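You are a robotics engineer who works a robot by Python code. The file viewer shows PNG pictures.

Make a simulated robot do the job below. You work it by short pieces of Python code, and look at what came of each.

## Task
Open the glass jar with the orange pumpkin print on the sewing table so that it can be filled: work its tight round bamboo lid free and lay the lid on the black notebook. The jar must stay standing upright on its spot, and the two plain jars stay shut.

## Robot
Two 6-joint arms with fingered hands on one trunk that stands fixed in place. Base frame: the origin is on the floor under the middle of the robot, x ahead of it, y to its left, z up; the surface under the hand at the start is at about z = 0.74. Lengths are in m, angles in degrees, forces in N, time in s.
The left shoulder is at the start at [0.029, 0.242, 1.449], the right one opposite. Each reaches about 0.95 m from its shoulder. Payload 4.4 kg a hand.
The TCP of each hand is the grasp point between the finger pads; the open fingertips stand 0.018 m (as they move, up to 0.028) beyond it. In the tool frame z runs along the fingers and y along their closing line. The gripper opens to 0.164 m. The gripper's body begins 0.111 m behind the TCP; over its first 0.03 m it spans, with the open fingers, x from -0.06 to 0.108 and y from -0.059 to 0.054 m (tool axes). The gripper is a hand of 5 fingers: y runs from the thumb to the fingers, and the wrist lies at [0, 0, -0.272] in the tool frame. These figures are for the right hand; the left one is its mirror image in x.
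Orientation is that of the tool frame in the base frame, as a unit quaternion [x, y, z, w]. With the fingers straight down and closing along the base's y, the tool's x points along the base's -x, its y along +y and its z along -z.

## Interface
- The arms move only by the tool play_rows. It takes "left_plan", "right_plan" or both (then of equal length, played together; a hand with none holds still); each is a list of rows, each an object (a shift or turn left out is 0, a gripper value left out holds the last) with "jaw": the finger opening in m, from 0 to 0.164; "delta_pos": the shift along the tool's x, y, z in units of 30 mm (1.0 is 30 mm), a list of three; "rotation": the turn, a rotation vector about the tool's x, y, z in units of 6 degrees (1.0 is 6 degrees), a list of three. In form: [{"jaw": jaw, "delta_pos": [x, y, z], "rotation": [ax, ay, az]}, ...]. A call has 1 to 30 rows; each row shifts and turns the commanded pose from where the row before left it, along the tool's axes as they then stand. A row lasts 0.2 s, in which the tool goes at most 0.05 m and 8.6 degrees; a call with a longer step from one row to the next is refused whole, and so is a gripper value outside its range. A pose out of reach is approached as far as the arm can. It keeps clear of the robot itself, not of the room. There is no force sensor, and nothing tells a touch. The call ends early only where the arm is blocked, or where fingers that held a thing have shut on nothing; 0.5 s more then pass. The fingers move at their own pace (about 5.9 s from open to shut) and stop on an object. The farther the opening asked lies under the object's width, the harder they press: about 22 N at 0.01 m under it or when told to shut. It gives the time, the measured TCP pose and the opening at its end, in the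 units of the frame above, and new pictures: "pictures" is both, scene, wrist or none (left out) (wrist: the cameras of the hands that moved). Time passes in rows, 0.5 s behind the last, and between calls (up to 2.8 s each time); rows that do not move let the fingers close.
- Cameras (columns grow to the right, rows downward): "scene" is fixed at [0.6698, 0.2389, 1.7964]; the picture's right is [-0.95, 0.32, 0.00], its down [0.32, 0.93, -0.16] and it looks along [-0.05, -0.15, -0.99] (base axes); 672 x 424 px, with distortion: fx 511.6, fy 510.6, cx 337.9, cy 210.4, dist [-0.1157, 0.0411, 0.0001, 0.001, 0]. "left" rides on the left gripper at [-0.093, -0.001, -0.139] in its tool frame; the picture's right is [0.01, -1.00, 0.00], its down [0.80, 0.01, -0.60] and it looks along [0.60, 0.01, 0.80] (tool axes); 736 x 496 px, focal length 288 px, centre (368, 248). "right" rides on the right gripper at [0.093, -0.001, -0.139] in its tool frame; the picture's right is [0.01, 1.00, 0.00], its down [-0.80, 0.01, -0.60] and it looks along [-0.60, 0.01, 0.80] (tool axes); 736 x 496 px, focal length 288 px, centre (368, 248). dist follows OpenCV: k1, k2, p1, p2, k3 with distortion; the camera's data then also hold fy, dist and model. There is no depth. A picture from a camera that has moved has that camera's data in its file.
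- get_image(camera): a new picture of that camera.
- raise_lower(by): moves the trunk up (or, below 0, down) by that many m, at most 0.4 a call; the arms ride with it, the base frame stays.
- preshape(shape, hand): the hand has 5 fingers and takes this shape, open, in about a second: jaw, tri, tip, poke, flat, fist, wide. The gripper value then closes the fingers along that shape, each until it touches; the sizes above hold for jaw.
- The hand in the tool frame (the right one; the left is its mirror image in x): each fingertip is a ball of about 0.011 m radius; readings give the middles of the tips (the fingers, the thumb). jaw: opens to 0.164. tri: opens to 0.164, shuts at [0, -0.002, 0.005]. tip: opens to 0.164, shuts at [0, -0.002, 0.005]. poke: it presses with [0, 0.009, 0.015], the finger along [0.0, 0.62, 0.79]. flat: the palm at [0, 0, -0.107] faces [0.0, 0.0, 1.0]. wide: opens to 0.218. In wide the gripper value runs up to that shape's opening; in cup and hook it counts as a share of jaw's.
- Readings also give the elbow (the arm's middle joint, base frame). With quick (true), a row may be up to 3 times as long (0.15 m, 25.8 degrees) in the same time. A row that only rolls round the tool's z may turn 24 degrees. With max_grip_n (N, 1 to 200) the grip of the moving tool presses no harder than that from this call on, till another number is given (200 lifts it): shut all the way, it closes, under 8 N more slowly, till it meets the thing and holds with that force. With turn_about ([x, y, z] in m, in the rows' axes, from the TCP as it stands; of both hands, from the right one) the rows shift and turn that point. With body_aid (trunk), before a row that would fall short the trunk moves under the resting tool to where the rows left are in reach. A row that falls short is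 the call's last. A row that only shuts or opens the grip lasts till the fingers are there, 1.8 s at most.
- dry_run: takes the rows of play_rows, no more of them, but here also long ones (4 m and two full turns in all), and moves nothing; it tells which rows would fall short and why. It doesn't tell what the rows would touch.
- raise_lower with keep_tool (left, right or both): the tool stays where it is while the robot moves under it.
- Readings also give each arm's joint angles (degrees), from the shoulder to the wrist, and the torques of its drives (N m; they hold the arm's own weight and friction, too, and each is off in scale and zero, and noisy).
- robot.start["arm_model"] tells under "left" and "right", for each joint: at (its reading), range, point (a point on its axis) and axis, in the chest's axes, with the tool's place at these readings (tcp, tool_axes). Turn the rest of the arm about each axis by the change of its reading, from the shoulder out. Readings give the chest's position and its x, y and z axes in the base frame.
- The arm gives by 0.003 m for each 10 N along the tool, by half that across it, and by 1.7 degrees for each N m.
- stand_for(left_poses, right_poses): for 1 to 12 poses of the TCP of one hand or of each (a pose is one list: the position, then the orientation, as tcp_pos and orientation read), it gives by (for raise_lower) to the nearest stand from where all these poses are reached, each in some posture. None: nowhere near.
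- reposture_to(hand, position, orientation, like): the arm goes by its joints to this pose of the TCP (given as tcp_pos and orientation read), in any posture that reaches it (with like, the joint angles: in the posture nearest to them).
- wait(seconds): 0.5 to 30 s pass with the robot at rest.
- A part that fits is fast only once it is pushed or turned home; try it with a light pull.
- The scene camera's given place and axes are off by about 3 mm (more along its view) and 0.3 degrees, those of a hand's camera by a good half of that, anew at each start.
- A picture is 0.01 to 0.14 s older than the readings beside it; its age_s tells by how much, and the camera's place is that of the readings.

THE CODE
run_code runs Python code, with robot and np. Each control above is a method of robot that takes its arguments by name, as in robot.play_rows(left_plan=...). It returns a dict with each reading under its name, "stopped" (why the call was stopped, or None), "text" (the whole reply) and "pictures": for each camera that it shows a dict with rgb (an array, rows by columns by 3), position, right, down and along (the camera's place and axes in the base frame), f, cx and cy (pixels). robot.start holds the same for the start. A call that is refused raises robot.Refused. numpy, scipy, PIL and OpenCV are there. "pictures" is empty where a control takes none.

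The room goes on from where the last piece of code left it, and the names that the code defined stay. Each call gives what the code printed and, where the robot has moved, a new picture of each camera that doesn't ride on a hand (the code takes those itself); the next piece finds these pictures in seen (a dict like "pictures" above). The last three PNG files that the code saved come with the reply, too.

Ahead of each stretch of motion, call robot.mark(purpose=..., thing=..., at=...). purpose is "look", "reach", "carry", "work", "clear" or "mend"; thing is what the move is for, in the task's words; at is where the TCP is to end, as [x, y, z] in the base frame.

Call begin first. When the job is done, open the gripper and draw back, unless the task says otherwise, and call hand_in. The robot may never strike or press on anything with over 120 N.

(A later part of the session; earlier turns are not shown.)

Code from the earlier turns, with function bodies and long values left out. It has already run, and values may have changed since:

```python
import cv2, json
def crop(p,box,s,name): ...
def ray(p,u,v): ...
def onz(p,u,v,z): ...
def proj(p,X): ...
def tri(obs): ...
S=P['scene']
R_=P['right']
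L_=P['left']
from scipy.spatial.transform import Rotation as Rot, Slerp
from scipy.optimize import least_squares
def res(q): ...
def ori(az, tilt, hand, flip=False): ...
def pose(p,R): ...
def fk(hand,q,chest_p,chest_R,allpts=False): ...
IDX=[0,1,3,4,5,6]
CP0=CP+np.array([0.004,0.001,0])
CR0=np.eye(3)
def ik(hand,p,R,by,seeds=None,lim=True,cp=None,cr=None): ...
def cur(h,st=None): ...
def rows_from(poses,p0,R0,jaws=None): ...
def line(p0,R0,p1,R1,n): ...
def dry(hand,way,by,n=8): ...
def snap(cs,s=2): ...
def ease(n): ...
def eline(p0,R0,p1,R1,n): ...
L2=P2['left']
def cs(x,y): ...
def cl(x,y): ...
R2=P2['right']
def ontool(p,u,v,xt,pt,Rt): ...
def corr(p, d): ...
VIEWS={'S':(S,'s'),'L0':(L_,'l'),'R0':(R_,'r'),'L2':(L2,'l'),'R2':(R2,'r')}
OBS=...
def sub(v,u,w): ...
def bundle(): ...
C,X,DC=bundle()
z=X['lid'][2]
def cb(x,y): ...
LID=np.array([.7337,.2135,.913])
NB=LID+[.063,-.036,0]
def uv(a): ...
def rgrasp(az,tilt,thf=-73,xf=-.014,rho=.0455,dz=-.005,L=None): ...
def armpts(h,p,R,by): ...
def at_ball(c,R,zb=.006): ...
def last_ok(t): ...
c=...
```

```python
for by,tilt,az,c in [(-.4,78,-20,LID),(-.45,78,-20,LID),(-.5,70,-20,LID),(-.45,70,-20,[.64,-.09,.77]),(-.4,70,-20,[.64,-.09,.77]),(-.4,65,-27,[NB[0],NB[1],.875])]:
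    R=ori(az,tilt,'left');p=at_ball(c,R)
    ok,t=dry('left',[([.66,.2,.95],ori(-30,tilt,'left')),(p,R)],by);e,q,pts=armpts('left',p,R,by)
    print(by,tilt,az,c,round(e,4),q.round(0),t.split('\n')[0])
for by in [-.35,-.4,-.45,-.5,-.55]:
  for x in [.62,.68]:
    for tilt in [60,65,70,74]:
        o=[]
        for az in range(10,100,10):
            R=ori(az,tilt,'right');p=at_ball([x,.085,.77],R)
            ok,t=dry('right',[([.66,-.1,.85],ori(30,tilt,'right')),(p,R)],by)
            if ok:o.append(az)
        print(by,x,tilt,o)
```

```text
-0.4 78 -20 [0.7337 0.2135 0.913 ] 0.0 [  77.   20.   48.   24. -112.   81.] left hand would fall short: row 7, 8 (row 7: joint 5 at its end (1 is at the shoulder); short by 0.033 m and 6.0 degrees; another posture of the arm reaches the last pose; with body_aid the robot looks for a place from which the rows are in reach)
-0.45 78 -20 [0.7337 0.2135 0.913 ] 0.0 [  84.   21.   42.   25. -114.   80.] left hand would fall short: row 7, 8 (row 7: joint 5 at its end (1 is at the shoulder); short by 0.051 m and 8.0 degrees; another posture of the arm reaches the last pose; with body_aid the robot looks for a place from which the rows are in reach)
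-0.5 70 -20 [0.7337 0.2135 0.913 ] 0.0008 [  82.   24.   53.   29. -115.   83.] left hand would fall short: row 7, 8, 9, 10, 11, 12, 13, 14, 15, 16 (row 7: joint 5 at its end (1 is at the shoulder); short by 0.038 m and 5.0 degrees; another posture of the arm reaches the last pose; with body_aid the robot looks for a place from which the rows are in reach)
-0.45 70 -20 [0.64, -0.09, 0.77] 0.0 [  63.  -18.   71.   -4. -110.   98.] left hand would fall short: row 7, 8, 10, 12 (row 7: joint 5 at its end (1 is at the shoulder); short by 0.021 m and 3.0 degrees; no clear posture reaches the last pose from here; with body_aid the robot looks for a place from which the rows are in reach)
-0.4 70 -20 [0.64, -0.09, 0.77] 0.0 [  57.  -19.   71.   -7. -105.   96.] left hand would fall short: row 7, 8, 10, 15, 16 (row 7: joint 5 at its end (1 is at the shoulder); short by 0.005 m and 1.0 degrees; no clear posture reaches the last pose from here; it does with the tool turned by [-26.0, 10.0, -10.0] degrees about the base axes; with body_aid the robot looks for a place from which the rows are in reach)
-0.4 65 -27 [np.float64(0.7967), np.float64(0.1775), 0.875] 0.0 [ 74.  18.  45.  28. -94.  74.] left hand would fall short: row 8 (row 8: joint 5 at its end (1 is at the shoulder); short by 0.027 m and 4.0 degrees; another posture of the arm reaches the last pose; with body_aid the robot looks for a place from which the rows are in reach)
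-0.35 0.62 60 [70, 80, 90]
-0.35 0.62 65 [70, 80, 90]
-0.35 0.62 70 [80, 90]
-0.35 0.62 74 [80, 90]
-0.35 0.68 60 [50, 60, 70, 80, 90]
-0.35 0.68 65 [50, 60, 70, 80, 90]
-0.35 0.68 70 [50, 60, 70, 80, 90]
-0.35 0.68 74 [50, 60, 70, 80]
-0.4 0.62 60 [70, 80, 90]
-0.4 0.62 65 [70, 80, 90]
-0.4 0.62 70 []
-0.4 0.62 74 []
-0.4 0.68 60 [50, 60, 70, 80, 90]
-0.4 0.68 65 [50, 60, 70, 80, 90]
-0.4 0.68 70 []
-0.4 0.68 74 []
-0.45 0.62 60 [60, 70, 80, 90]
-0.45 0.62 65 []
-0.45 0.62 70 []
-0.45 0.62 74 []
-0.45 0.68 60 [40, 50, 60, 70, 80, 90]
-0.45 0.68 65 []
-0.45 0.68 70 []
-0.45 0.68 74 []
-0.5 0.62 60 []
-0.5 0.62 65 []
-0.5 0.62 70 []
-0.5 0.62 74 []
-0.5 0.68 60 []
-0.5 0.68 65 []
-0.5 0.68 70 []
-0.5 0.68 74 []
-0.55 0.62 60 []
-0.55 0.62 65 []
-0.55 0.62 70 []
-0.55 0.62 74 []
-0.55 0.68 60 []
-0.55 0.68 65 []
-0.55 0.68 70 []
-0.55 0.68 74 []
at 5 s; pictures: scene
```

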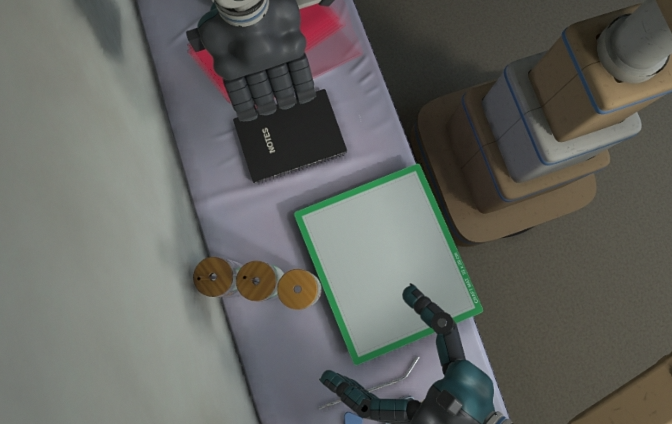

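```python
by=-.38
for tilt in [72,75,78,81]:
  for x,y in [(.66,.085),(.69,.085),(.66,.10),(.69,.10)]:
    o=[]
    for az in range(30,100,10):
        R=ori(az,tilt,'right');p=at_ball([x,y,.775],R)
        ok,t=dry('right',[([.72,-.1,.85],ori(30,tilt,'right')),(p,R)],by)
        if ok:o.append(az)
    print(x,y,tilt,o)
for tilt in [12,16,20]:
    o=[]
    for az in range(58,82,2):
        R=ori(az,tilt,'right');p=at_ball([LID[0],LID[1],.812],R)
        ok,t=dry('right',[([.68,0,.9],ori(55,tilt,'right')),(p,R)],by)
        if ok:o.append(az)
    print('hold',tilt,o)
RN=ori(-28,50,'left');GN=at_ball([NB[0],NB[1],.873],RN)
pl,Rl=cur('left');pr,Rr=cur('right');n=21
LP=GN-RN.apply([0,0,.16]);RW=np.array([.66,.02,1.03])
lp=rows_from(eline(pl,Rl,LP,RN,n),pl,Rl,[.10]*n)
rp_=rows_from(eline(pr,Rr,RW,ori(65,22,'right'),n),pr,Rr,[.11]*n)
print(LP,max(np.linalg.norm(r['rotation'])*6 for r in rp_))
print(robot.dry_run(left_plan=lp,right_plan=rp_)['text'])
```

```text
0.66 0.085 72 [50, 60, 70, 80, 90]
0.69 0.085 72 [40, 50, 60, 70, 80]
0.66 0.1 72 [60, 70, 80, 90]
0.69 0.1 72 [40, 50, 60, 70, 80]
0.66 0.085 75 [50, 60, 70, 80, 90]
0.69 0.085 75 [30, 40, 50, 60, 70, 80]
0.66 0.1 75 [60, 70, 80, 90]
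0.69 0.1 75 [40, 50, 60, 70]
0.66 0.085 78 [50, 60, 70, 80, 90]
0.69 0.085 78 [30, 40, 50, 60, 70]
0.66 0.1 78 [60, 70, 80, 90]
0.69 0.1 78 [40, 50, 60]
0.66 0.085 81 [50, 60, 70, 80, 90]
0.69 0.085 81 [30, 40, 50]
0.66 0.1 81 [70, 80, 90]
0.69 0.1 81 []
hold 12 [60, 62, 64, 66, 68, 70, 72, 74]
hold 16 [60, 62, 64, 66, 68, 70, 72, 74, 76]
hold 20 [60, 62, 64, 66, 68, 70, 72, 74, 76]
[0.7032 0.2289 1.0002] 8.0590789810191
every row is in reach
left fingertips at the last pose, as now bent (base frame): [[0.776, 0.283, 1.023], [0.756, 0.294, 1.005], [0.737, 0.304, 0.987], [0.718, 0.314, 0.968], [0.667, 0.153, 0.997]]
right fingertips at the last pose, as now bent (base frame): [[0.718, 0.019, 1.067], [0.713, 0.009, 1.04], [0.709, -0.001, 1.014], [0.704, -0.01, 0.987], [0.61, 0.047, 1.028]]
at 5 s; pictures: scene
```

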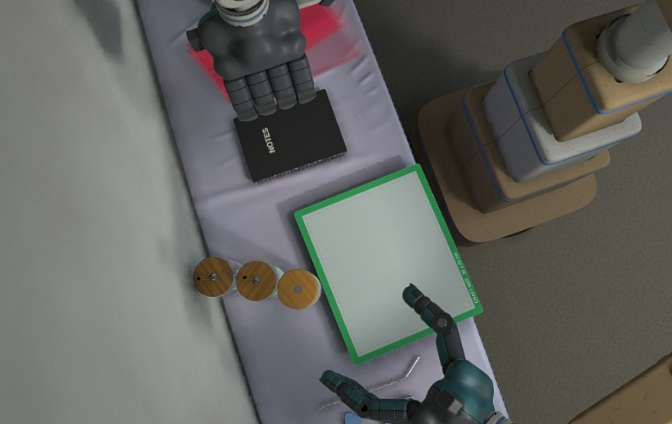

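```python
robot.mark(purpose='reach',thing='glass jar with the pumpkin print',at=RW.tolist())
ST=robot.preshape(shape='jaw',hand='right')
pl,Rl=cur('left');pr,Rr=cur('right');n=21
lp=rows_from(eline(pl,Rl,LP,RN,n),pl,Rl,[.10]*n)
rp_=rows_from(eline(pr,Rr,RW,ori(65,22,'right'),n),pr,Rr)
robot.mark(purpose='reach',thing='plain jar that blocks the hold on the pumpkin jar',at=LP.tolist())
ST=robot.play_rows(left_plan=lp,right_plan=rp_);print(ST['text'])
if not ST['stopped']:
    P3=snap(['left','right'])
    ST=robot.raise_lower(by=-.38,keep_tool='both');print(ST['text'])
    P4=snap(['left','right'])
```

```text
time_s: 10.8
left_tcp_pos: [0.7022, 0.2286, 1.0003]
left_orientation: [0.23, 0.911, -0.08, 0.333]
left_gripper_width: 0.0998
left_shape: jaw
left_fingertips: [[-0.0426, 0.0613, 0.0059], [-0.0133, 0.062, 0.0056], [0.0143, 0.0611, 0.0064], [0.0434, 0.06, 0.0061], [0.0003, -0.0639, 0.0046]]
left_joint angles: [26.9, 16.5, 0.0, 78.5, 32.8, -67.3, 65.3]
left_joint torques: [21.34, 5.86, -0.14, 9.81, 0.52, 1.51, -0.11]
left_elbow: [0.2183, 0.3273, 1.1602]
right_tcp_pos: [0.66, 0.0194, 1.0294]
right_orientation: [0.698, 0.448, 0.472, -0.299]
right_gripper_width: 0.1632
right_shape: jaw
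right_fingertips: [[0.0431, 0.0935, 0.0072], [0.0144, 0.0926, 0.007], [-0.0146, 0.0925, 0.0066], [-0.0432, 0.0926, 0.0078], [0.0001, -0.0958, 0.0028]]
right_joint angles: [28.3, 3.3, 0.0, 66.2, 67.9, -62.0, 15.7]
right_joint torques: [21.76, -0.14, -0.51, 11.9, 1.73, 1.21, -0.33]
right_elbow: [0.2137, -0.2441, 1.1479]
left joints allow a turn about the tool's z of: [230.0, -100.0]
right joints allow a turn about the tool's z of: [150.0, -180.0]
trunk travel left (down, up): [-0.698, 0.043]
chest position: [0.0098, 0.0017, 1.4468]
chest axes: [[1.0, 0.0, -0.0074], [0.0, 1.0, -0.001], [0.0074, 0.001, 1.0]]
time_s: 17.2
left_tcp_pos: [0.7025, 0.2269, 1.0015]
left_orientation: [0.23, 0.911, -0.08, 0.333]
left_gripper_width: 0.0998
left_shape: jaw
left_fingertips: [[-0.0426, 0.0613, 0.0059], [-0.0133, 0.062, 0.0056], [0.0143, 0.0611, 0.0064], [0.0434, 0.06, 0.0061], [0.0003, -0.0639, 0.0046]]
left_joint angles: [61.4, 38.0, 0.0, 97.1, 52.1, -105.7, 93.0]
left_joint torques: [23.67, 9.14, -0.02, 5.05, -0.31, 1.62, -0.21]
left_elbow: [0.3622, 0.3983, 0.9531]
right_tcp_pos: [0.6601, 0.0206, 1.0313]
right_orientation: [0.698, 0.449, 0.472, -0.299]
right_gripper_width: 0.1632
right_shape: jaw
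right_fingertips: [[0.0431, 0.0935, 0.0072], [0.0144, 0.0926, 0.007], [-0.0146, 0.0925, 0.0066], [-0.0432, 0.0926, 0.0078], [0.0001, -0.0958, 0.0028]]
right_joint angles: [56.7, 18.2, 0.0, 100.4, 65.8, -83.7, 70.6]
right_joint torques: [23.93, 3.62, -0.44, 7.8, 0.33, 2.83, -0.37]
right_elbow: [0.3599, -0.2943, 0.8834]
trunk travel left (down, up): [-0.318, 0.423]
chest position: [0.0362, 0.0007, 1.0658]
chest axes: [[0.9936, -0.0001, -0.1126], [0.0, 1.0, -0.001], [0.1126, 0.001, 0.9936]]
at 17 s; pictures: scene, left.png, right.png
```

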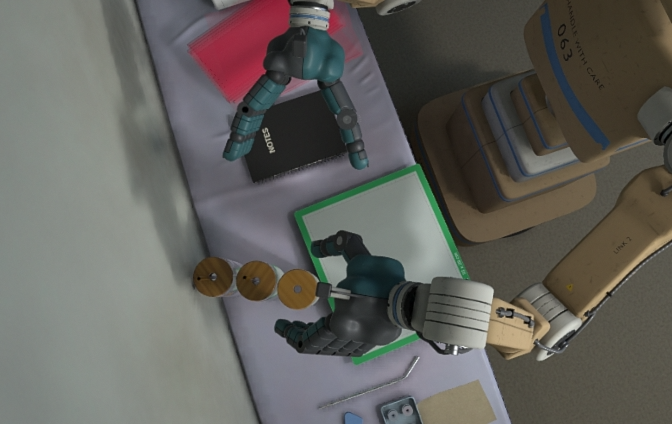

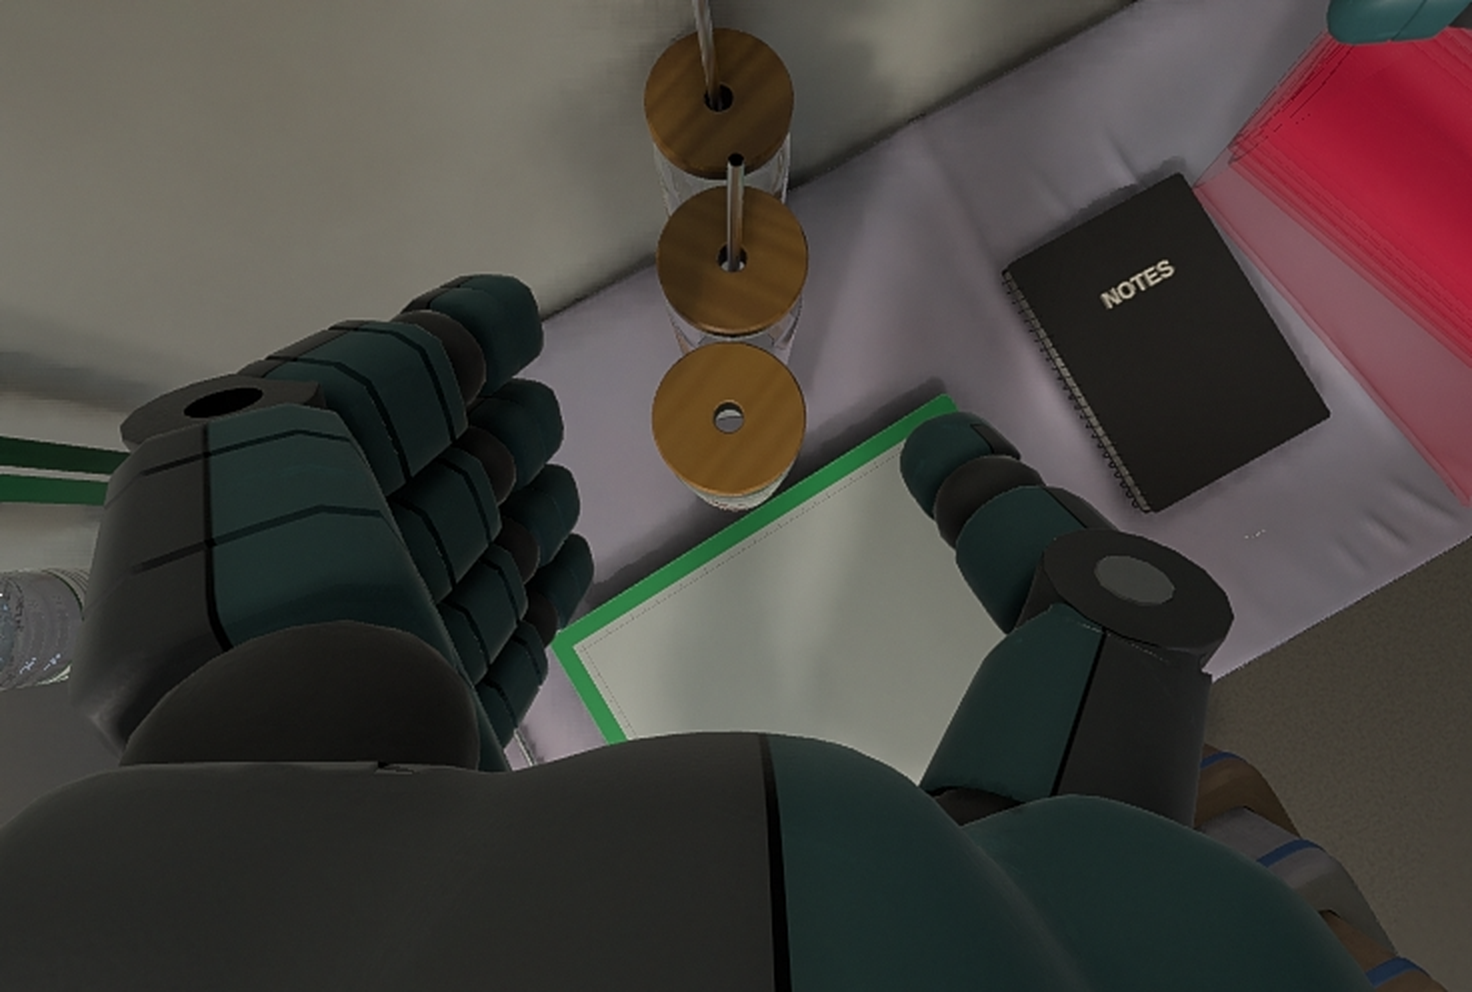

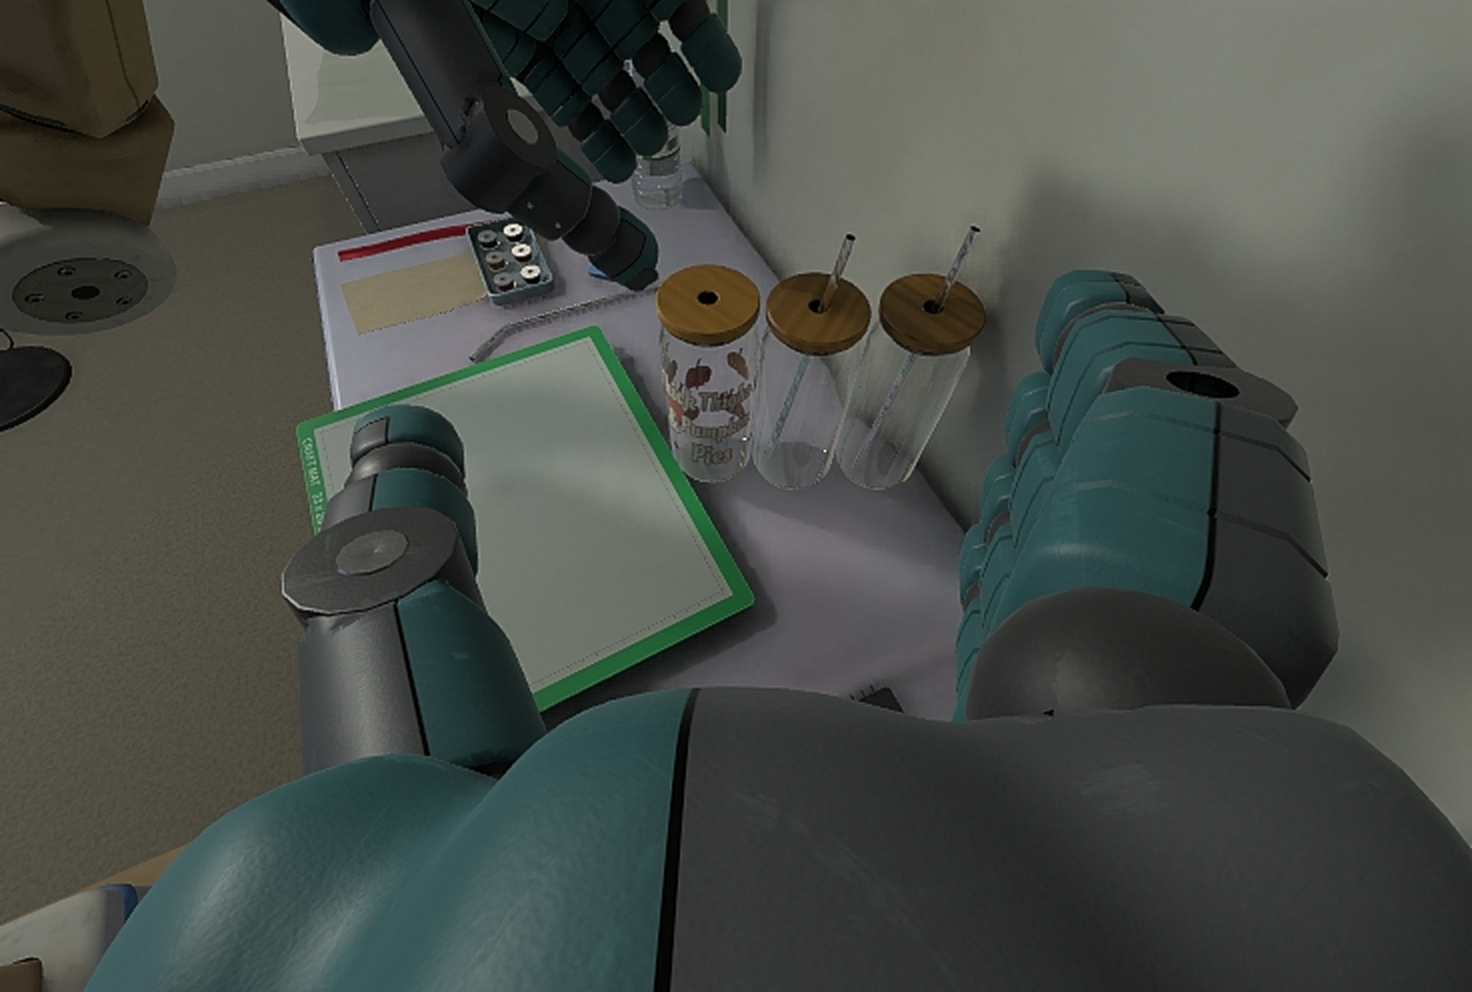

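```python
L4=P4['left'];R4=P4['right']
crop(L4,(300,0,430,270),6,'a.png');crop(R4,(315,100,505,255),8,'b.png')
def dry2(hand,way,n=8):
    return dry(hand,way,0,n)
for tilt in [12,16,20,25]:
    o=[]
    for az in range(54,90,3):
        R=ori(az,tilt,'right');p=at_ball([LID[0],LID[1],.812],R)
        ok,t=dry2('right',[([.70,0.06,.86],ori(70,tilt,'right')),(p,R)])
        if ok:o.append(az)
    print('hold',tilt,o)
for name,c in [('lid',LID-[0,0,.006]),('up',LID+[0,0,.04])]:
  for tilt in [70,74,78,82,86]:
    o=[]
    for az in range(-70,30,10):
        R=ori(az,tilt,'left');p=at_ball(c,R)
        ok,t=dry2('left',[([.76,.25,.95],ori(-30,55,'left')),(p,R)])
        if ok:o.append(az)
    print(name,tilt,o)
for tilt in [72,76,80]:
  for x,y in [(.66,.085),(.69,.085),(.71,.085),(.69,.10)]:
    o=[]
    for az in range(30,110,10):
        R=ori(az,tilt,'right');p=at_ball([x,y,.775],R)
        ok,t=dry2('right',[([.74,-.05,.85],ori(60,55,'right')),(p,R)])
        if ok:o.append(az)
    print('book mirrored',x,y,tilt,o)
```

```text
hold 12 [60, 63, 66, 69, 72, 75, 78, 81]
hold 16 [60, 63, 66, 69, 72, 75, 78, 81]
hold 20 [60, 63, 66, 69, 72, 75, 78, 81, 84]
hold 25 [60, 63, 66, 69, 72, 75, 78, 81, 84]
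lid 70 [-70, -60, -50, -40, -30, -20, -10]
lid 74 [-70, -60, -50, -40, -30, -20]
lid 78 [-70, -60, -50]
lid 82 [-70, -60]
lid 86 [-70, -60, -50]
up 70 [-70, -60, -50, -40, -30]
up 74 [-70]
up 78 []
up 82 []
up 86 []
book mirrored 0.66 0.085 72 [50, 60, 70, 80, 90, 100]
book mirrored 0.69 0.085 72 [40, 50, 60, 70, 80, 90, 100]
book mirrored 0.71 0.085 72 [30, 40, 50, 60, 70, 80, 90]
book mirrored 0.69 0.1 72 [50, 60, 70, 80, 90, 100]
book mirrored 0.66 0.085 76 [50, 60, 70, 80, 90, 100]
book mirrored 0.69 0.085 76 [40, 50, 60, 70, 80, 90, 100]
book mirrored 0.71 0.085 76 [30, 40, 50, 60, 70, 80]
book mirrored 0.69 0.1 76 [40, 50, 60, 70, 80, 90]
book mirrored 0.66 0.085 80 [50, 60, 70, 80, 90, 100]
book mirrored 0.69 0.085 80 [30, 40, 50, 60, 70, 80, 90, 100]
book mirrored 0.71 0.085 80 [30, 40, 50, 60, 70]
book mirrored 0.69 0.1 80 [40, 50, 60, 70, 80, 90]
at 17 s; pictures: scene, a.png, b.png
```

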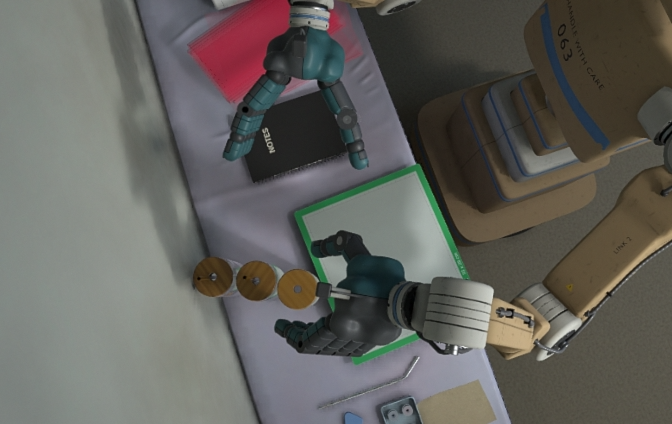

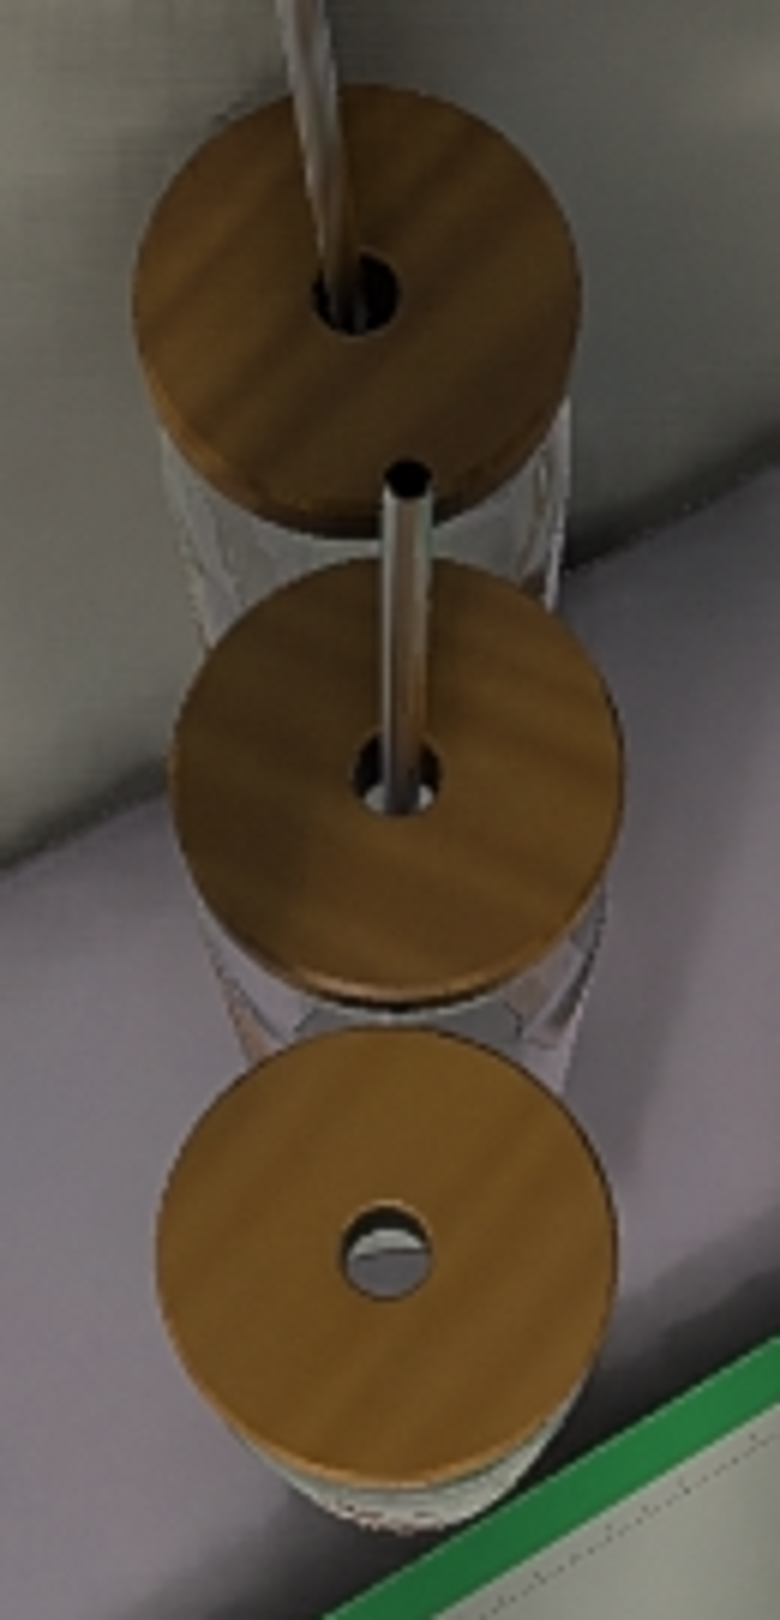

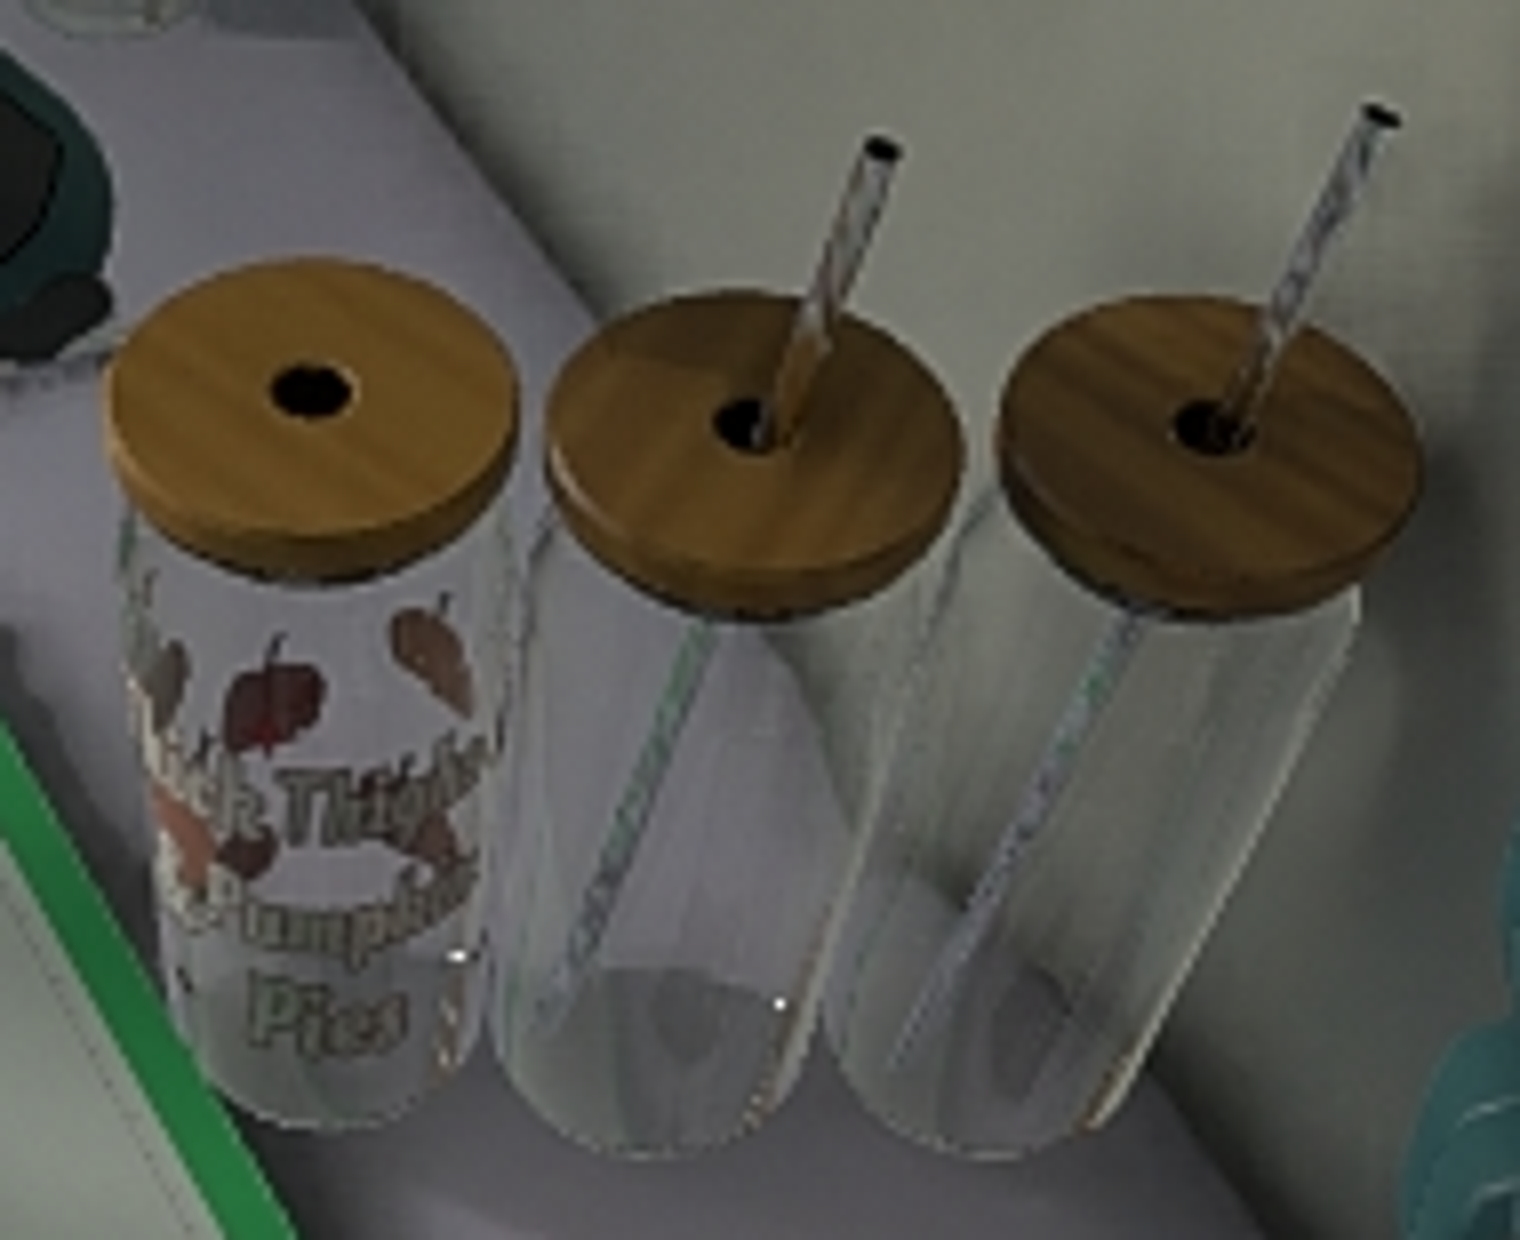

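```python
def c4(x,y): return (300+x/6-.5,y/6-.5)
def r4(x,y): return (315+x/8-.5,100+y/8-.5)
VIEWS['L4']=(L4,'l');VIEWS['R4']=(R4,'r')
OBS['lid']+=[('L4',*c4(386,1252)),('R4',*r4(311,390))]
OBS['n1']+=[('L4',*c4(397,771)),('R4',*r4(755,425))]
OBS['n2']+=[('L4',*c4(356,293)),('R4',*r4(1213,426))]
OBS['s1']+=[('L4',*c4(408,479)),('R4',*r4(883,149))]
OBS['s2']+=[('R4',*r4(1381,116))]
OBS['m1']+=[sub('R4',366,298)]
OBS['m2']+=[sub('L4',286,323),sub('R4',295,167.5)]
OBS['m4']+=[sub('R4',155,213.5)]
OBS['b1']+=[sub('L4',591,86)];OBS['b2']+=[sub('L4',665,207.5)]
C,X,DC=bundle()
for n in X:print(n,X[n],[(v,(proj(C[v],X[n])[0]-[u,w]).round(1).tolist()) for v,u,w in OBS[n]])
for n in ['lid','n1']:
    print(n,'left only',tri([(VIEWS[v][0],u,w) for v,u,w in OBS[n] if v[0]=='L']),'hands',tri([(VIEWS[v][0],u,w) for v,u,w in OBS[n] if v[0]!='S']))
c=C['R4'];z=X['lid'][2]
print('lid r',[round(float(np.linalg.norm((onz(C['L4'],*c4(*a),z-.001)-X['lid'])[:2])),4) for a in [(156,1255),(618,1255),(387,1024),(387,1487)]])
for zz in [.008,.01,.012]: print(zz,np.linalg.norm((onz(c,*r4(310,580),z-zz)-X['lid'])[:2]))
for k,a in [('lid',(120,570)),('lid',(150,850)),('n2',(1360,590)),('n2',(1358,630)),('n2',(1250,840)),('n1',(850,900)),('n1',(497,950))]:
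    d=ray(c,*r4(*a));n=np.cross(d,[0,0,1]);n/=np.linalg.norm(n);t=(X[k]-c['position'])[:2]@d[:2]/(d[:2]@d[:2]);print('body r',(X[k]-c['position'])@n,'z',c['position'][2]+t*d[2])
for zz in [.73,.74,.75]: print('base',zz,np.linalg.norm((onz(c,*r4(645,1160),zz)-X['n1'])[:2]),'wall',onz(c,470,247,zz),onz(c,370,112,zz),onz(C['L4'],300,146,zz),'bottle',onz(c,329,104,zz))
lps=[pose(at_ball(c_,ori(az,76,'left')),ori(az,76,'left')) for c_ in [LID,LID+[0,0,.04]] for az in [-45,-15]]+[pose(at_ball([.68,-.095,.775],ori(-65,78,'left')),ori(-65,78,'left'))]
rps=[pose(at_ball([LID[0],LID[1],.812],ori(68,16,'right')),ori(68,16,'right'))]
print(robot.stand_for(left_poses=lps,right_poses=rps))
print(robot.stand_for(left_poses=lps[:4],right_poses=rps))
print(robot.stand_for(left_poses=lps[:4]))
```

```text
cost 14.770804111456334 cam [[ 0.0006  0.0009  0.0021 -0.0085  0.0016  0.0011]
 [-0.0002 -0.0003 -0.0007  0.002   0.0011 -0.0003]
 [ 0.0008  0.0019 -0.0041 -0.0008  0.0062  0.0008]]
lid [0.7334 0.2159 0.9171] [('S', [-0.2, 0.0]), ('L2', [0.2, 0.1]), ('L4', [-0.0, -0.1]), ('R4', [-0.1, -0.1])]
n1 [0.7964 0.1798 0.9169] [('S', [-0.2, -0.3]), ('L2', [-0.0, -0.1]), ('L4', [-0.1, 0.1]), ('R4', [-0.0, -0.0])]
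n2 [0.865  0.1494 0.9172] [('S', [-0.1, -0.2]), ('L2', [0.0, -0.1]), ('L4', [-0.1, 0.0]), ('R4', [-0.1, 0.0])]
s1 [0.8046 0.1723 0.969 ] [('S', [0.3, 0.1]), ('L2', [0.0, 0.0]), ('L4', [-0.0, -0.1]), ('R4', [-0.0, 0.1])]
s2 [0.876  0.1505 0.969 ] [('S', [0.2, 0.1]), ('L2', [0.0, 0.0]), ('R4', [0.2, -0.0])]
m1 [0.6898 0.0748 0.7676] [('S', [0.1, -0.4]), ('L2', [-0.1, 0.2]), ('R0', [0.0, -0.0]), ('R2', [-0.0, 0.2]), ('R4', [-0.0, -0.0])]
m2 [0.6732 0.3764 0.7679] [('S', [-0.1, -0.0]), ('L2', [0.0, 0.1]), ('R0', [0.1, 0.0]), ('R2', [0.1, -0.1]), ('L4', [0.1, 0.0]), ('R4', [0.4, 0.1])]
m3 [0.438  0.0609 0.7674] [('S', [0.3, -0.0]), ('L2', [-0.1, -0.1]), ('L0', [0.0, -0.0])]
m4 [0.4212 0.3627 0.7658] [('S', [-0.0, 0.2]), ('L0', [0.1, -0.1]), ('R4', [-0.2, 0.1])]
b1 [ 0.763  -0.1747  0.7544] [('S', [-2.0, 1.4]), ('L2', [0.2, 0.1]), ('R0', [0.1, -0.1]), ('R2', [-0.1, -0.2]), ('L4', [0.2, -0.0])]
b2 [ 0.5573 -0.1746  0.7538] [('S', [0.3, 0.0]), ('L2', [-0.1, -0.5]), ('R0', [-0.3, 0.1]), ('R2', [0.1, -0.1]), ('L4', [-0.1, 0.2])]
lid left only (array([0.7334, 0.2159, 0.9155]), [np.float64(0.0008597867429142224), np.float64(0.0008597867429144528)]) hands (array([0.7318, 0.2172, 0.9185]), [np.float64(0.001338477728071277), np.float64(0.00150371451202874), np.float64(0.0012423496527957769)])
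n1 left only (array([0.797 , 0.1791, 0.9143]), [np.float64(0.0006934752575935178), np.float64(0.000693475257593425)]) hands (array([0.7939, 0.1815, 0.9184]), [np.float64(0.0013360592149398497), np.float64(0.0017497909275404002), np.float64(0.0012748611059959021)])
lid r [0.034, 0.0342, 0.0344, 0.0347]
0.008 0.03490480104669747
0.01 0.03284536503216304
0.012 0.030786044441959082
body r 0.034305758840508634 z 0.8820185310830737
body r 0.03521190846838498 z 0.8060061896404163
body r -0.032568395497679745 z 0.8974446075480869
body r -0.03522449511163815 z 0.889822227517987
body r -0.03504854676037948 z 0.8344296325217093
body r -0.03586667781852369 z 0.8078143893082148
body r 0.034985287430483146 z 0.7713065041922083
base 0.73 0.024756239560740134 wall [0.9081 0.0968 0.73  ] [0.9105 0.5298 0.73  ] [0.9032 0.2433 0.73  ] bottle [0.8281 0.6009 0.73  ]
base 0.74 0.03098395625578569 wall [0.9015 0.0931 0.74  ] [0.9039 0.5163 0.74  ] [0.8982 0.2431 0.74  ] bottle [0.8234 0.5858 0.74  ]
base 0.75 0.03725363697016798 wall [0.8949 0.0894 0.75  ] [0.8973 0.5028 0.75  ] [0.8932 0.2428 0.75  ] bottle [0.8186 0.5707 0.75  ]
{'stopped': None, 'text': 'by: None', 'by': None, 'pictures': {}}
{'stopped': None, 'text': 'by: None', 'by': None, 'pictures': {}}
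{'stopped': None, 'text': 'by: 0.1', 'by': 0.1, 'pictures': {}}
at 17 s; pictures: scene
```

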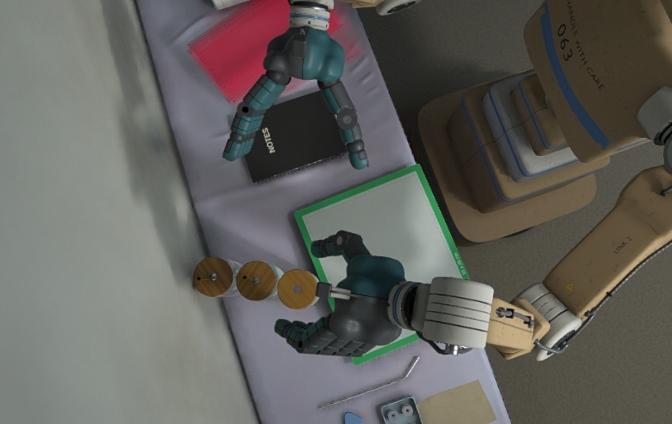

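```python
LID=np.array([.7334,.2159,.9165]);NB=np.array([.7965,.1797,.9165])
def chest(st=None):
    st=st or ST
    return np.array(st['chest position'])+[.006,.001,-.004],np.array(st['chest axes']).T
cp,cr=chest()
for h in ['left','right']: print(fk(h,ST[h+'_joint angles'],cp,cr)[0],ST[h+'_tcp_pos'])
def qs(h,p,R,dz=0):
    e,q=ik(h,p,R,0,seeds=[[70,10,60,30,-80,70]],lim=False,cp=cp+[0,0,dz],cr=cr);qq=np.zeros(7);qq[IDX]=q
    return round(e,4),q.round(0),fk(h,qq,cp+[0,0,dz],cr,True)[3]
for tilt in [70,74,78]:
    for az in [-40,-55,-70,-85]:
        R=ori(az,tilt,'left')
        print(tilt,az,qs('left',at_ball(LID-[0,0,.006],R),R)[1],qs('left',at_ball(LID+[0,0,.02],R),R)[1])
for az in [64,70,76]:
    R=ori(az,16,'right');print(az,qs('right',at_ball([LID[0],LID[1],.815],R),R))
GN=at_ball([NB[0],NB[1],.876],RN);print(GN)
pl,Rl=cur('left')
print(robot.dry_run(left_plan=rows_from(eline(pl,Rl,GN,RN,10),pl,Rl))['text'])
print([GN+RN.apply(f) for f in ST['left_fingertips']])
```

```text
[0.6994 0.225  1.0045] [0.7025, 0.2269, 1.0015]
[0.6553 0.0165 1.0345] [0.6601, 0.0206, 1.0313]
70 -40 [  71.   27.   68.   39. -114.   68.] [  74.   28.   67.   40. -115.   68.]
70 -55 [  73.   28.   61.   43. -113.   52.] [  76.   29.   60.   44. -115.   52.]
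70 -70 [  77.   29.   52.   45. -113.   34.] [  80.   29.   50.   45. -115.   34.]
70 -85 [  83.   28.   38.   44. -113.   15.] [  86.   29.   35.   43. -114.   15.]
74 -40 [  74.   26.   63.   35. -116.   66.] [  77.   26.   62.   36. -117.   66.]
74 -55 [  76.   27.   57.   38. -115.   50.] [  79.   27.   55.   39. -117.   50.]
74 -70 [  79.   27.   49.   40. -115.   33.] [  82.   28.   47.   40. -116.   33.]
74 -85 [  84.   27.   38.   39. -114.   15.] [  88.   27.   35.   39. -115.   14.]
78 -40 [  77.   24.   58.   32. -117.   64.] [  80.   25.   56.   32. -118.   64.]
78 -55 [  79.   25.   53.   34. -117.   48.] [  82.   26.   51.   34. -118.   48.]
78 -70 [  81.   25.   46.   35. -116.   32.] [  85.   26.   44.   35. -117.   31.]
78 -85 [  85.   25.   37.   34. -115.   14.] [  89.   26.   34.   34. -116.   14.]
64 (np.float64(0.0), array([ 53., -10.,  62.,  53., -53.,  34.]), array([ 0.3154, -0.1383,  0.8338]))
70 (np.float64(0.0), array([ 57.,  -7.,  54.,  63., -56.,  27.]), array([ 0.3379, -0.1488,  0.8547]))
76 (np.float64(0.0), array([ 63.,  -4.,  43.,  72., -60.,  18.]), array([ 0.3616, -0.1542,  0.8849]))
[0.7938 0.1828 0.8806]
every row is in reach
left fingertips at the last pose, as now bent (base frame): [[0.856, 0.22, 0.902], [0.837, 0.231, 0.884], [0.818, 0.241, 0.866], [0.798, 0.251, 0.847], [0.767, 0.126, 0.877]]
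[array([0.8547, 0.2199, 0.9035]), array([0.8351, 0.2311, 0.8849]), array([0.8164, 0.24  , 0.8665]), array([0.7961, 0.2496, 0.848 ]), array([0.7662, 0.1251, 0.8769])]
at 17 s; pictures: scene
```

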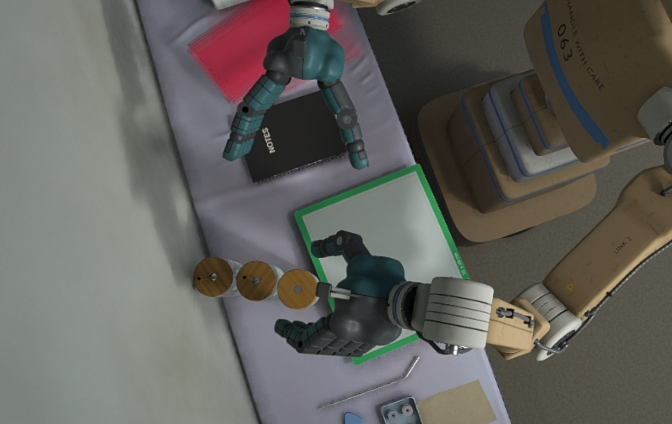

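```python
robot.mark(purpose='reach',thing='plain jar that blocks the hold on the pumpkin jar',at=GN.tolist())
ST=robot.raise_lower(by=.05,keep_tool='both');print(ST['text'])
cp,cr=chest()
for tilt,az in [(76,-40),(76,-70),(80,-55)]:
    R=ori(az,tilt,'left');print(tilt,az,qs('left',at_ball(LID+[0,0,.02],R),R)[1],dry2('left',[([.76,.25,.95],ori(-30,55,'left')),(at_ball(LID+[0,0,.025],R),R)])[0])
for az in [62,66,70,74,78]:
    R=ori(az,16,'right');p=at_ball([LID[0],LID[1],.818],R);print(az,qs('right',p,R),dry2('right',[([.70,0.06,.86],ori(70,16,'right')),(p,R)])[0])
def cmd(h):
    # commanded pose, recovered from a dry run of a zero row
    p,R=cur(h);d=robot.dry_run(**{h+'_plan':[{'delta_pos':[0,0,0]}]})
    F=np.array(d[h+' fingertips at the last pose, as now bent (base frame)'])
    return F.mean(0)-R.apply(np.mean(ST[h+'_fingertips'],0)),R
print(cmd('left')[0],cur('left')[0])
pl,Rl=cmd('left')
ST=robot.play_rows(left_plan=rows_from(eline(pl,Rl,GN,RN,11),pl,Rl,[.096]*11));print(ST['text'])
P5=snap(['left','right'])
```

```text
time_s: 18.7
left_tcp_pos: [0.7033, 0.2283, 0.9991]
left_orientation: [0.228, 0.912, -0.081, 0.331]
left_gripper_width: 0.0998
left_shape: jaw
left_fingertips: [[-0.0426, 0.0613, 0.0059], [-0.0133, 0.062, 0.0056], [0.0143, 0.0611, 0.0064], [0.0434, 0.06, 0.0061], [0.0003, -0.0639, 0.0046]]
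left_joint angles: [54.3, 34.7, 0.0, 97.2, 48.5, -101.7, 89.9]
left_joint torques: [25.17, 9.44, -0.41, 6.22, -0.05, 1.34, -0.11]
left_elbow: [0.3381, 0.3919, 0.9698]
right_tcp_pos: [0.6594, 0.021, 1.0304]
right_orientation: [0.698, 0.448, 0.472, -0.299]
right_gripper_width: 0.1632
right_shape: jaw
right_fingertips: [[0.0431, 0.0935, 0.0072], [0.0144, 0.0926, 0.007], [-0.0146, 0.0925, 0.0066], [-0.0432, 0.0926, 0.0078], [0.0001, -0.0958, 0.0028]]
right_joint angles: [49.9, 14.7, 0.0, 98.8, 63.7, -81.6, 64.2]
right_joint torques: [23.32, 3.07, -0.31, 9.5, 0.66, 2.69, -0.28]
right_elbow: [0.3272, -0.2861, 0.9006]
trunk travel left (down, up): [-0.368, 0.373]
chest position: [0.0283, 0.0025, 1.1142]
chest axes: [[0.9967, -0.0001, -0.0806], [0.0, 1.0, -0.001], [0.0806, 0.001, 0.9967]]
76 -40 [  73.   23.   59.   32. -114.   64.] True
76 -70 [  78.   25.   45.   36. -112.   31.] True
80 -55 [  78.   23.   48.   30. -114.   46.] True
62 (np.float64(0.0), array([ 50., -11.,  55.,  57., -48.,  27.]), array([ 0.3026, -0.1356,  0.8787])) True
66 (np.float64(0.0), array([ 53.,  -9.,  50.,  63., -50.,  22.]), array([ 0.3186, -0.1426,  0.8928])) True
70 (np.float64(0.0), array([ 57.,  -7.,  43.,  70., -53.,  16.]), array([ 0.3356, -0.1474,  0.9114])) True
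74 (np.float64(0.0), array([ 62.,  -5.,  34.,  76., -55.,   9.]), array([ 0.3545, -0.1491,  0.9378])) True
78 (np.float64(0.0001), array([ 74.,  -3.,  10.,  89., -57.,  -7.]), array([ 0.3847, -0.138 ,  1.0053])) False
[0.7043 0.2279 1.0007] [0.7033 0.2283 0.9991]
time_s: 21.4
left_tcp_pos: [0.7938, 0.1808, 0.8795]
left_orientation: [0.23, 0.911, -0.082, 0.333]
left_gripper_width: 0.0959
left_shape: jaw
left_fingertips: [[-0.0431, 0.0588, 0.0061], [-0.014, 0.0593, 0.0067], [0.0142, 0.0591, 0.0061], [0.0435, 0.0588, 0.0057], [0.0004, -0.062, 0.0041]]
left_joint angles: [54.3, 20.5, 0.0, 76.0, 33.5, -85.0, 76.7]
left_joint torques: [26.43, 7.66, -0.16, 9.29, 0.18, 1.54, -0.13]
left_elbow: [0.347, 0.314, 0.9332]
right_tcp_pos: [0.6593, 0.0193, 1.0311]
right_orientation: [0.698, 0.448, 0.472, -0.299]
right_gripper_width: 0.1632
right_shape: jaw
right_fingertips: [[0.0431, 0.0935, 0.0072], [0.0144, 0.0926, 0.007], [-0.0146, 0.0925, 0.0066], [-0.0432, 0.0926, 0.0078], [0.0001, -0.0958, 0.0028]]
right_joint angles: [49.9, 14.8, 0.0, 98.9, 63.8, -81.7, 64.3]
right_joint torques: [23.8, 3.26, -0.3, 8.5, 0.66, 2.85, -0.33]
right_elbow: [0.3316, -0.2856, 0.901]
left joints allow a turn about the tool's z of: [240.0, -90.0]
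trunk travel left (down, up): [-0.368, 0.373]
chest position: [0.0286, -0.0005, 1.1146]
chest axes: [[0.9967, -0.0001, -0.0808], [0.0, 1.0, -0.0005], [0.0808, 0.0005, 0.9967]]
at 21 s; pictures: scene, left.png, right.png
```

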